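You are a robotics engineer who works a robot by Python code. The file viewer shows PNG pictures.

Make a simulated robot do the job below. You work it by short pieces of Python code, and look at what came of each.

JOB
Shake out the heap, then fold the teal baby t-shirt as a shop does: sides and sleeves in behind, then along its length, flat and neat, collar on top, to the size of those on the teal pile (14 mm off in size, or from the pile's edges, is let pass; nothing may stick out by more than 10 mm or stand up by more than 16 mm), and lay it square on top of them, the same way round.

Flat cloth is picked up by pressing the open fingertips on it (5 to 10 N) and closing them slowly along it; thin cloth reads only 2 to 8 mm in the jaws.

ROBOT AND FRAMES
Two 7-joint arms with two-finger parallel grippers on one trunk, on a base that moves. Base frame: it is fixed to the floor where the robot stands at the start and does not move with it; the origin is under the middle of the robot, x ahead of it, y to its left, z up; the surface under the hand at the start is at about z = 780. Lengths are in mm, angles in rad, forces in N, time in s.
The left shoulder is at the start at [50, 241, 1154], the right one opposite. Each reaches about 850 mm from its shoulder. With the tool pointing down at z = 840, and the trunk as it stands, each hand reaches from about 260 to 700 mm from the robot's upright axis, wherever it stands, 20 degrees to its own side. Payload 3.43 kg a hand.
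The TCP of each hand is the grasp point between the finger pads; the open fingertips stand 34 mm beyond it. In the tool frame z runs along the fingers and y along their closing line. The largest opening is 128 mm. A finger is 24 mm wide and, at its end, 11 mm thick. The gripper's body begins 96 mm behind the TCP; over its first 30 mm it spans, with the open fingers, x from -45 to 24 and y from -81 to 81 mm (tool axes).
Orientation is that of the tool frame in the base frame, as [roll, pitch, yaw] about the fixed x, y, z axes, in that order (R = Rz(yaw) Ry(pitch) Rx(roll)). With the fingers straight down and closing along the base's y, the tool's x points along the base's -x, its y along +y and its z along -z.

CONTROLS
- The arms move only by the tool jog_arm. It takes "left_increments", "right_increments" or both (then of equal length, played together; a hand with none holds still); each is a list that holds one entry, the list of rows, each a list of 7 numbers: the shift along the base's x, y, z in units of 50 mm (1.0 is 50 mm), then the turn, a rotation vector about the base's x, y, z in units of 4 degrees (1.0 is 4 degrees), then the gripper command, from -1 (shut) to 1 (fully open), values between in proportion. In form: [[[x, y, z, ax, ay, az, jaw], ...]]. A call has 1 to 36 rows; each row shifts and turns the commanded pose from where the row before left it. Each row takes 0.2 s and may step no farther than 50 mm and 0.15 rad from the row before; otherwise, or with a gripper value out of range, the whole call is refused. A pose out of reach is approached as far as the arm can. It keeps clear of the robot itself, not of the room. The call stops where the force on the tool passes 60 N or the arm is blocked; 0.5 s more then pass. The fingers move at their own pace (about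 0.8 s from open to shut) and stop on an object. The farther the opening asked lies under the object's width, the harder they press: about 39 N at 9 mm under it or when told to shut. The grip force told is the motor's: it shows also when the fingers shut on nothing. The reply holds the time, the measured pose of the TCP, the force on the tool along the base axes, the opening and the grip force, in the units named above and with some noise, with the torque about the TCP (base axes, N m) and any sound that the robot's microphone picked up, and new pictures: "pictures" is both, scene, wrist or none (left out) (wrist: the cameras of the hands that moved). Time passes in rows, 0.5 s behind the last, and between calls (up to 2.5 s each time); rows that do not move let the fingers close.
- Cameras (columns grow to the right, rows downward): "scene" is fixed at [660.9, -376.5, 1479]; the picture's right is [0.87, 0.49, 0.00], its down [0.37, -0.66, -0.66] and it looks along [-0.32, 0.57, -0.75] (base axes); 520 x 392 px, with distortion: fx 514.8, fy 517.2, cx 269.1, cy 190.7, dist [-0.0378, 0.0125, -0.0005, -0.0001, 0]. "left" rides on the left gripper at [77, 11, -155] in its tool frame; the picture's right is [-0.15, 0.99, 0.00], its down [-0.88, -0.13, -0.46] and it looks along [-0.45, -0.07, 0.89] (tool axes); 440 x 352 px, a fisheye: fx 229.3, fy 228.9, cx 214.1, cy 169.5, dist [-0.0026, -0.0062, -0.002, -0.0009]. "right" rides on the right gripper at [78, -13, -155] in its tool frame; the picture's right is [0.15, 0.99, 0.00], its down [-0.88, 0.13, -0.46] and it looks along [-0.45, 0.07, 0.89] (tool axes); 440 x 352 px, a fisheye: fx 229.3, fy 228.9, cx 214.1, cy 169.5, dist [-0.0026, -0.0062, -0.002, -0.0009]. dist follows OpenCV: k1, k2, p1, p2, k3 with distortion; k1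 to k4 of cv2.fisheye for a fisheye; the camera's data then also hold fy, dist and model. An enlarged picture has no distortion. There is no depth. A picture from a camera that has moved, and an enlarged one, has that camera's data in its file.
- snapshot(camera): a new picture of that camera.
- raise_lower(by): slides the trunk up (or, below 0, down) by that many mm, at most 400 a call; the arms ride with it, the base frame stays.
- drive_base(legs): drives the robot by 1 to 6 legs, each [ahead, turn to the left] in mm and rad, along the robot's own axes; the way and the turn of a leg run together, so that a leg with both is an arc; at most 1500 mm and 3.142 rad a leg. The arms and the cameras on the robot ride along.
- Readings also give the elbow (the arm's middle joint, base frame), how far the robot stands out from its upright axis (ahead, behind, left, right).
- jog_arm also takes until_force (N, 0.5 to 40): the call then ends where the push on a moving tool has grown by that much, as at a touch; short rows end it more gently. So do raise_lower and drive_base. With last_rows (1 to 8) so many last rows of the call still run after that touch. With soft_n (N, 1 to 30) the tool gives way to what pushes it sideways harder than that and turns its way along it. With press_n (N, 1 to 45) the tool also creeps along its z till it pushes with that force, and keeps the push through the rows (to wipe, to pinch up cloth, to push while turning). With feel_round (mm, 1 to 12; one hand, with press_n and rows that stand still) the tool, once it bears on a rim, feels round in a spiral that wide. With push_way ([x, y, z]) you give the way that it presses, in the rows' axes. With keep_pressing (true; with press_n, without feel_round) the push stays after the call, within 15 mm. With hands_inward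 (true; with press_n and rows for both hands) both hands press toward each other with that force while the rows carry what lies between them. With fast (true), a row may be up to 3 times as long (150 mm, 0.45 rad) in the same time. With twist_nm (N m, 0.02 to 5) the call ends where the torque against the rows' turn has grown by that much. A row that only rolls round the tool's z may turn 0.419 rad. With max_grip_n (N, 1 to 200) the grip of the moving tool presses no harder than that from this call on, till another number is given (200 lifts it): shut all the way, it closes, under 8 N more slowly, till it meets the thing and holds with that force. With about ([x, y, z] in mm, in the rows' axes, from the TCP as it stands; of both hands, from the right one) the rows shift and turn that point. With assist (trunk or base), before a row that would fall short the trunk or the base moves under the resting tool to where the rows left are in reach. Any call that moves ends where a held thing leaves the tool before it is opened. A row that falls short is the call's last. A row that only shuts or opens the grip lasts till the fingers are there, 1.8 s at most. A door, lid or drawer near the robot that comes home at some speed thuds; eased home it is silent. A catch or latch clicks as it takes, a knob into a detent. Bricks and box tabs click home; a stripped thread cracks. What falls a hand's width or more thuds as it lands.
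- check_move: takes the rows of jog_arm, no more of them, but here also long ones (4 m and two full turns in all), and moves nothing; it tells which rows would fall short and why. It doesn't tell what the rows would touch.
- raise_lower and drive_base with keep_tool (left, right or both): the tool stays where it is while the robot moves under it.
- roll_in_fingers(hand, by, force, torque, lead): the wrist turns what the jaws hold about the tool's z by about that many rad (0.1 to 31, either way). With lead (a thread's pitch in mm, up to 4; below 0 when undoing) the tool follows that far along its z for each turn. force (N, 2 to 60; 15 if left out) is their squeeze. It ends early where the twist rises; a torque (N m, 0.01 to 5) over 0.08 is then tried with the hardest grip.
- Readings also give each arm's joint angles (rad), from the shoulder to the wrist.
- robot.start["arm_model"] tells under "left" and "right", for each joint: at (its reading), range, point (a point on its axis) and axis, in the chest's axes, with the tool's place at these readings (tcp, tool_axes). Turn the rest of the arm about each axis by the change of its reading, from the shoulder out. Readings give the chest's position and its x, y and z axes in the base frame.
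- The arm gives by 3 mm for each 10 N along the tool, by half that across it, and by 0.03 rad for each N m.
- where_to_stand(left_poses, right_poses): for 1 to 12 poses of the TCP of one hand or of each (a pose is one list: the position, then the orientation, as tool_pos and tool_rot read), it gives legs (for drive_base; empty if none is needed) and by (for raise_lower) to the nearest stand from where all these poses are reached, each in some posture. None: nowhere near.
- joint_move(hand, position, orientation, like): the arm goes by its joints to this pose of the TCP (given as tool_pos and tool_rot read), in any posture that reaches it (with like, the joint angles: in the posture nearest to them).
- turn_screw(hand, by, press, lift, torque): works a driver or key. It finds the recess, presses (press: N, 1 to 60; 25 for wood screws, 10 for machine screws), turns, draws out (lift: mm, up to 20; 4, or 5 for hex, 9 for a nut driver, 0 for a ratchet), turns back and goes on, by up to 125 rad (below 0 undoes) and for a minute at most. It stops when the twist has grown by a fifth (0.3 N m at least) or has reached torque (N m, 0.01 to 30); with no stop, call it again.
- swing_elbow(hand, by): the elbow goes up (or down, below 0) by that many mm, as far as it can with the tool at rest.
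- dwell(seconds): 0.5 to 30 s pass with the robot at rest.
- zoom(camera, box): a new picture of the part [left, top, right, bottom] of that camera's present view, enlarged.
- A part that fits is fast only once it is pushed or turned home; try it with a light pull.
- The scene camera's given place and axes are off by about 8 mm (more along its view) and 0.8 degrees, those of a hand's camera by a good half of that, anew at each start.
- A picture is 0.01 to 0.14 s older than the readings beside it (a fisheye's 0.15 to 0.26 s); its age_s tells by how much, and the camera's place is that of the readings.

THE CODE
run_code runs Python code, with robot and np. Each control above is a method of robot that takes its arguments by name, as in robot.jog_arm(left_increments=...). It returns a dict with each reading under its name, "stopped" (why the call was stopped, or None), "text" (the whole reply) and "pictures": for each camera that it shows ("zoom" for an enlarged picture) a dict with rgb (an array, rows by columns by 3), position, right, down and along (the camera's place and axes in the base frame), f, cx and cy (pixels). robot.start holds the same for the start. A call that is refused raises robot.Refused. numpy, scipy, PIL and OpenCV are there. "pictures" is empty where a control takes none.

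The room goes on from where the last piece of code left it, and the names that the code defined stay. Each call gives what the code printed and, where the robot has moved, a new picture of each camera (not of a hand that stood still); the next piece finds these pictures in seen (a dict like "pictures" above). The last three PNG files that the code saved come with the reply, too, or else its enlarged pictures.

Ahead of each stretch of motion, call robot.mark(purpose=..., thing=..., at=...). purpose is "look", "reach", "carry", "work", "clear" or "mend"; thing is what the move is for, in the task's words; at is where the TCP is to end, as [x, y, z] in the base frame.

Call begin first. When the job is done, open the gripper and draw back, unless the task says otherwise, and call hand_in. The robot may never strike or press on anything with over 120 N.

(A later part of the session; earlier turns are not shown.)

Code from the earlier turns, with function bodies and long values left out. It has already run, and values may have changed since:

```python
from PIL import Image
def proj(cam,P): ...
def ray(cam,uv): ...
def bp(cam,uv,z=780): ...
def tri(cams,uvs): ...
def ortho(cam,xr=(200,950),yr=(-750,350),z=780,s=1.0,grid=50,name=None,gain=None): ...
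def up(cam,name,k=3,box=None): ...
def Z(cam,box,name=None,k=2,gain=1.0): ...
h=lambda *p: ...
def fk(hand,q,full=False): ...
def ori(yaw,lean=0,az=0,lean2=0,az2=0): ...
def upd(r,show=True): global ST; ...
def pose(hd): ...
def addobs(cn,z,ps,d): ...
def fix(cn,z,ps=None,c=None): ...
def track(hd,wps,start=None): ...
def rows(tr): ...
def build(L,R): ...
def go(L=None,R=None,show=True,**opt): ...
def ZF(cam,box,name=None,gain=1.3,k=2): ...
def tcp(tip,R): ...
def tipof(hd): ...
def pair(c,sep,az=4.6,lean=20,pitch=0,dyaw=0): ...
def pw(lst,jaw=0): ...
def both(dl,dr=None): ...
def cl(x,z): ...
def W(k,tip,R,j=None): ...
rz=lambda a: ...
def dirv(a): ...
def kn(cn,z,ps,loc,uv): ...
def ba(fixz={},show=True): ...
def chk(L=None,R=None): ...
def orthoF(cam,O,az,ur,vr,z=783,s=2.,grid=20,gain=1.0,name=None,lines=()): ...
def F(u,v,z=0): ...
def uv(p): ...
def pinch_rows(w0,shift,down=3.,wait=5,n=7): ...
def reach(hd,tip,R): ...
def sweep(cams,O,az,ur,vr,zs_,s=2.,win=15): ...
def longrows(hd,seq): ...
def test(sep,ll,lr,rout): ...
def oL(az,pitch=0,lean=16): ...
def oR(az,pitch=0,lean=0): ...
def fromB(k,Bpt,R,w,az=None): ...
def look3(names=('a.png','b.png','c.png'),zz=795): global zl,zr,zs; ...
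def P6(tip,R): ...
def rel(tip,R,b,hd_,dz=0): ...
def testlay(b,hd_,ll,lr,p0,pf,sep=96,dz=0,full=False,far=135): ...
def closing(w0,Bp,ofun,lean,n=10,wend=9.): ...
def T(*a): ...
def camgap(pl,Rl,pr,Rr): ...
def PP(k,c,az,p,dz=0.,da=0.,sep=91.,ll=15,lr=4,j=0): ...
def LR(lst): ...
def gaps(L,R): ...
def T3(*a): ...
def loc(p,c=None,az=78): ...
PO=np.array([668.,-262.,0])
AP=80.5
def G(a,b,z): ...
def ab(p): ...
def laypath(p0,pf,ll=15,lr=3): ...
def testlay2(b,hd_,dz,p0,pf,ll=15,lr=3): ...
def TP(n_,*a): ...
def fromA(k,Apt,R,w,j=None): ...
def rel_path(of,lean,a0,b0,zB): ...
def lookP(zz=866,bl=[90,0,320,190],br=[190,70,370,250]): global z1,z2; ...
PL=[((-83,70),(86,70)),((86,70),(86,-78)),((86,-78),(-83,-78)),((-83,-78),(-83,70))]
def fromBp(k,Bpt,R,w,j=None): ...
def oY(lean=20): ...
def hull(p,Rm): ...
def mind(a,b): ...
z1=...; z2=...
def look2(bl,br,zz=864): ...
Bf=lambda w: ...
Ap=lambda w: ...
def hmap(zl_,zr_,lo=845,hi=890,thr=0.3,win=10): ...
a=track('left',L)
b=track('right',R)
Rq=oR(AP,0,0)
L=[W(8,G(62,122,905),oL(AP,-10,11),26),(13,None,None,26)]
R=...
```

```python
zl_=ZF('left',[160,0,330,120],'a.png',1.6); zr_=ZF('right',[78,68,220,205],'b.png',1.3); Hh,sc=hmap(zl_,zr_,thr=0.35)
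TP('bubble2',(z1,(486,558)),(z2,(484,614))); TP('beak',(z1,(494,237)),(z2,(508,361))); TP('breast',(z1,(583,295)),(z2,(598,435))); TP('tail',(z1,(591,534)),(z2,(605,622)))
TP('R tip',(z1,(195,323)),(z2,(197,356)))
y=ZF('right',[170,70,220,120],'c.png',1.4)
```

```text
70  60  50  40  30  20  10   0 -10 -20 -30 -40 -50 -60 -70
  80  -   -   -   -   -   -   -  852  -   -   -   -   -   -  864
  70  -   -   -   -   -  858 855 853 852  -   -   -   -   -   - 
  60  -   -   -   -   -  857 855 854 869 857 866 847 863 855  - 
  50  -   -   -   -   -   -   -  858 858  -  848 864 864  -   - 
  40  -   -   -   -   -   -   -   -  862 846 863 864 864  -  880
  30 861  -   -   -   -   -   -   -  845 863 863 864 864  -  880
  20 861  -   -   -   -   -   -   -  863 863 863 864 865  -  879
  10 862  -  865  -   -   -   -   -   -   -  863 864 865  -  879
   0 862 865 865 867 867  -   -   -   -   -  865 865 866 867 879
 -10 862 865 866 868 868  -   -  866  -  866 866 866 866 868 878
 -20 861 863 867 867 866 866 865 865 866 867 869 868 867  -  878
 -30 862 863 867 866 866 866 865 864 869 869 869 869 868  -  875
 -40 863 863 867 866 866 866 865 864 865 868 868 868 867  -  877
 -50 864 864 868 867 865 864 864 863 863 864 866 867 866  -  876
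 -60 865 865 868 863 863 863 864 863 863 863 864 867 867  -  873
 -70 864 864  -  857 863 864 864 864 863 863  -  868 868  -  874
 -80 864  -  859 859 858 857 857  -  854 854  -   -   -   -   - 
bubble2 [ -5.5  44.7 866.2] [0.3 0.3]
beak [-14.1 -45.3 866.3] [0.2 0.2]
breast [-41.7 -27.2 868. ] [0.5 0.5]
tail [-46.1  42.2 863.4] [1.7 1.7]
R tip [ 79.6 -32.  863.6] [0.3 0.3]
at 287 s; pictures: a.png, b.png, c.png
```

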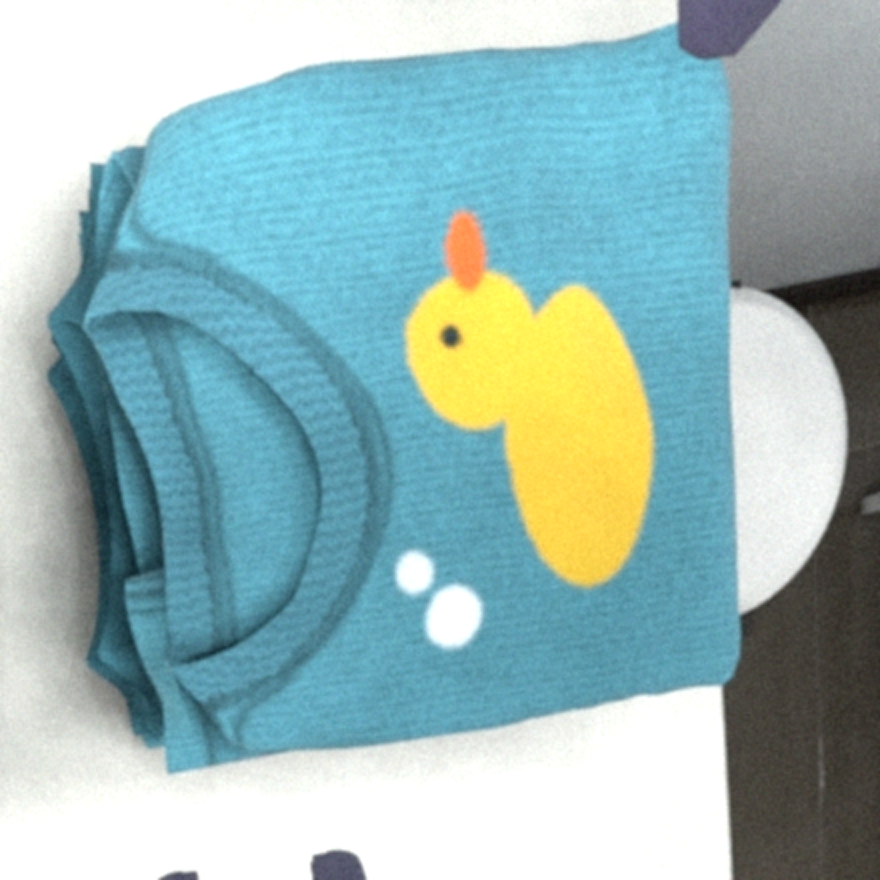

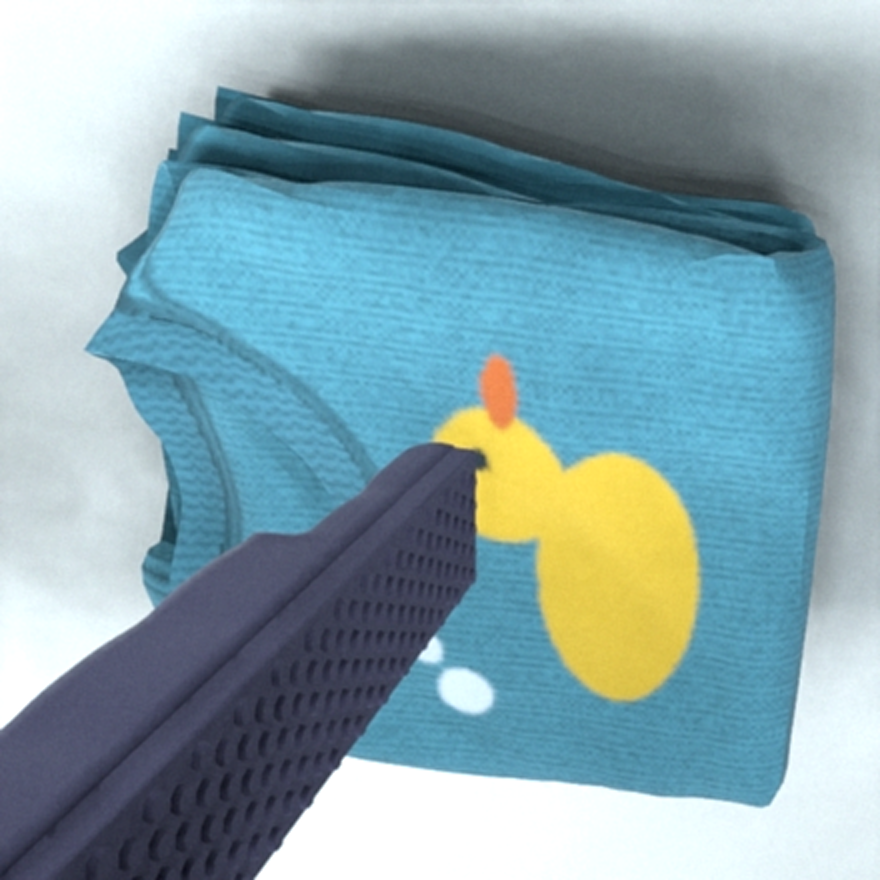

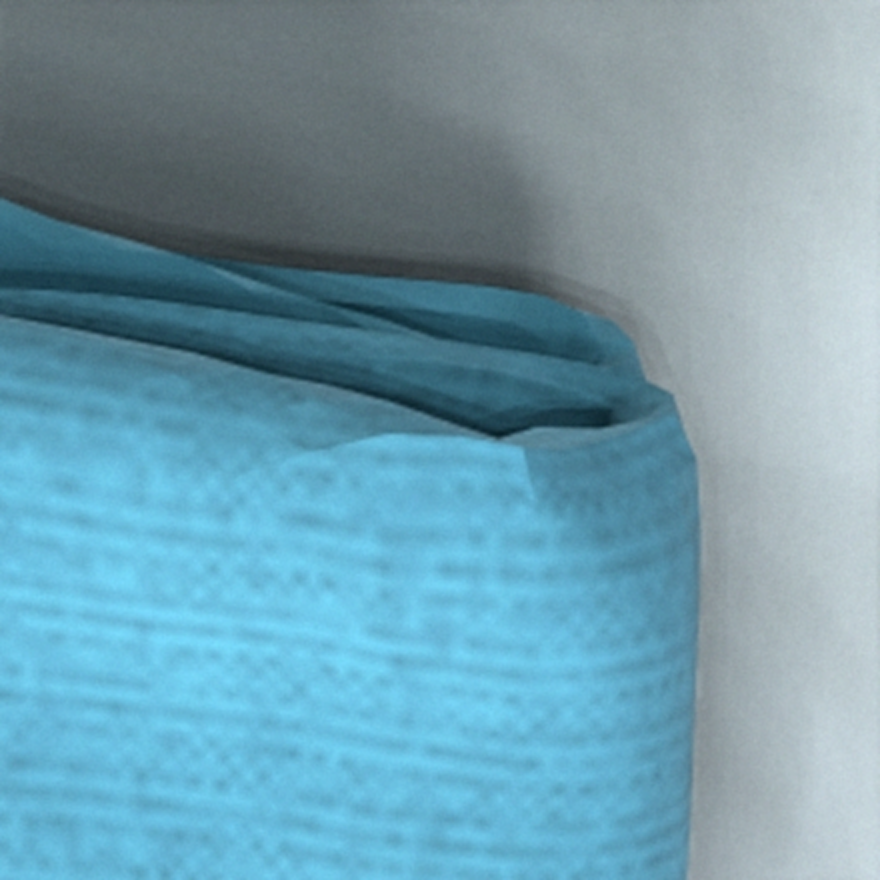

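```python
L=[W(4,G(85,135,950),oL(AP,-8,8),70),W(12,(500,20,1010),oL(AP-15,0,0),128)]
R=[W(12,(560,-345,1020),oR(AP,0,0),128)]
a=track('left',L); b=track('right',R); print(mind(a,b))
if chk(L,R):
    robot.mark(purpose='clear',thing='teal t-shirt on the teal pile',at=[float(x) for x in R[-1][1]])
    r=go(L,R)
    zf=ZF('right',[70,0,250,130],'a.png',1.3)
    Image.fromarray(orthoF(zf,PO,80.5,(-110,110),(-100,100),z=862,s=3,gain=1.3,lines=PL)).save('c.png'); print(ab(zf['position']))
```

```text
[88, 89, 92, 96, 100, 99, 105, 120, 139, 160, 179, 193, 198]
left_increments 12 max step 32.0 max turn 0.06
right_increments 12 max step 19.1 max turn 0.004
every row is in reach
t 289.5 stopped: None
  left [ 499.7   20.1 1044.1] [179.8   0.1 -24.5] F [-3.3, -0.4, 2.8] w 127.6 g 0.2 q [1.801, 0.401, -1.363, 2.046, -1.239, 1.73, 1.367]
  right [ 560.3 -345.6 1054.6] [-179.9    0.    -9.6] F [2.8, 1.6, -3.9] w 127.4 g 0.0 q [2.182, 1.072, -1.885, 1.873, -1.232, 1.702, 0.845]
[ -90.2   15.8 1205.7]
at 289 s; pictures: scene, right, left, a.png, c.png
```

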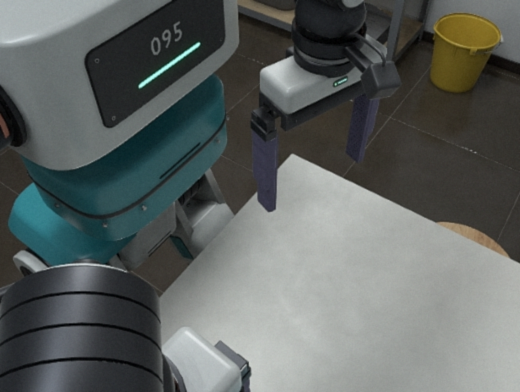

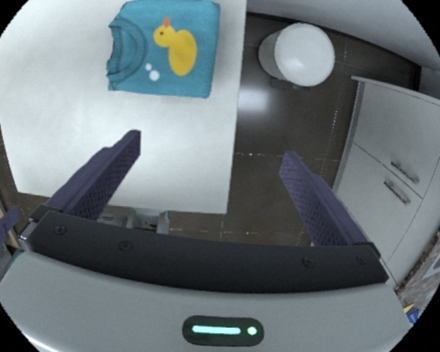

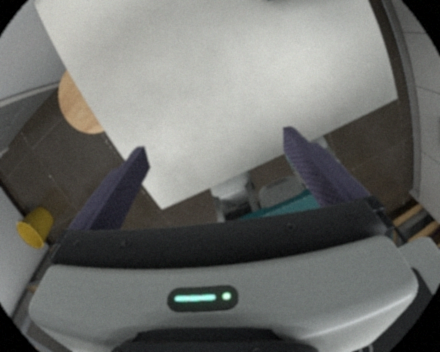

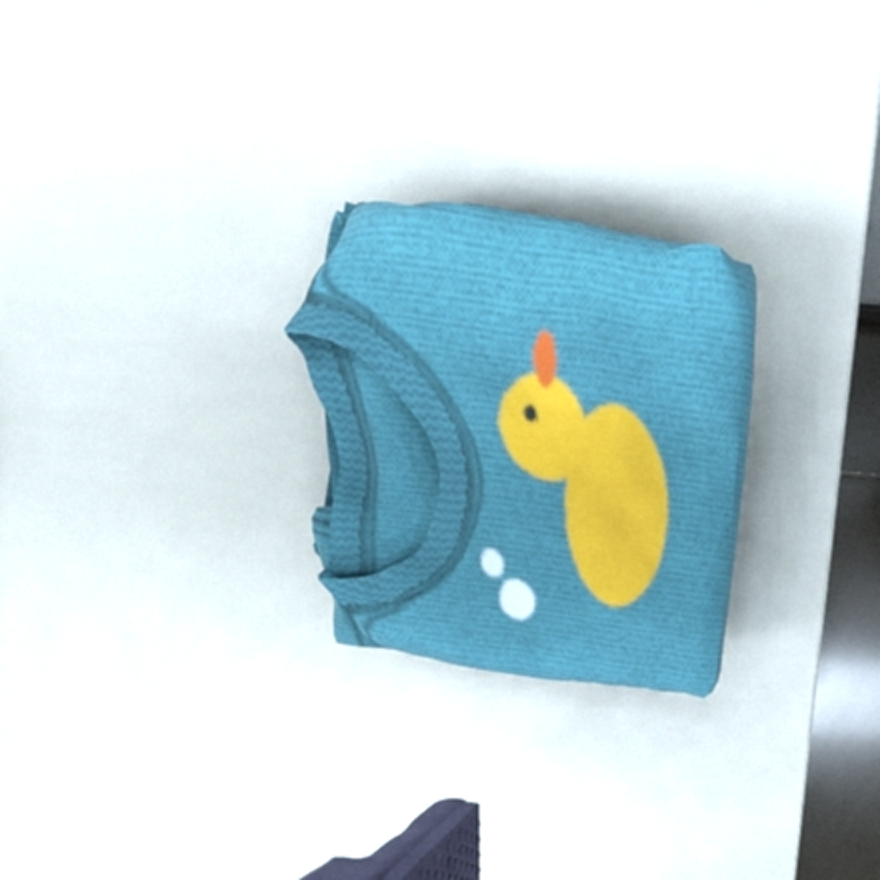

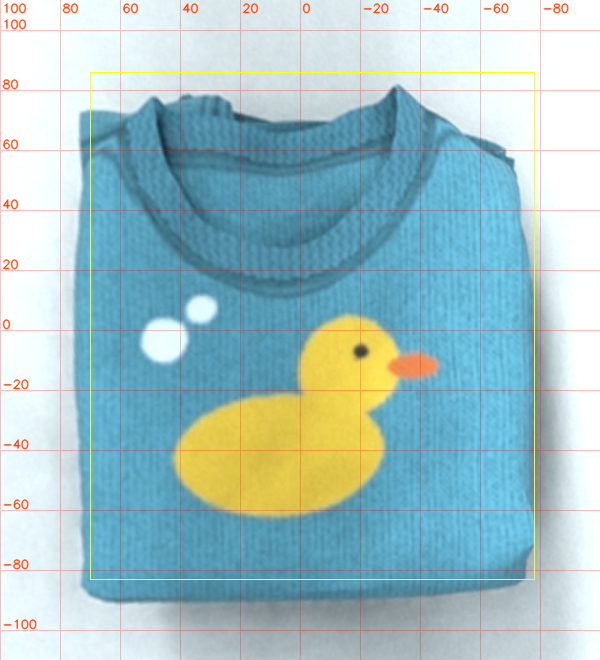

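Request:
hand_in()

```text
Handed in.
```

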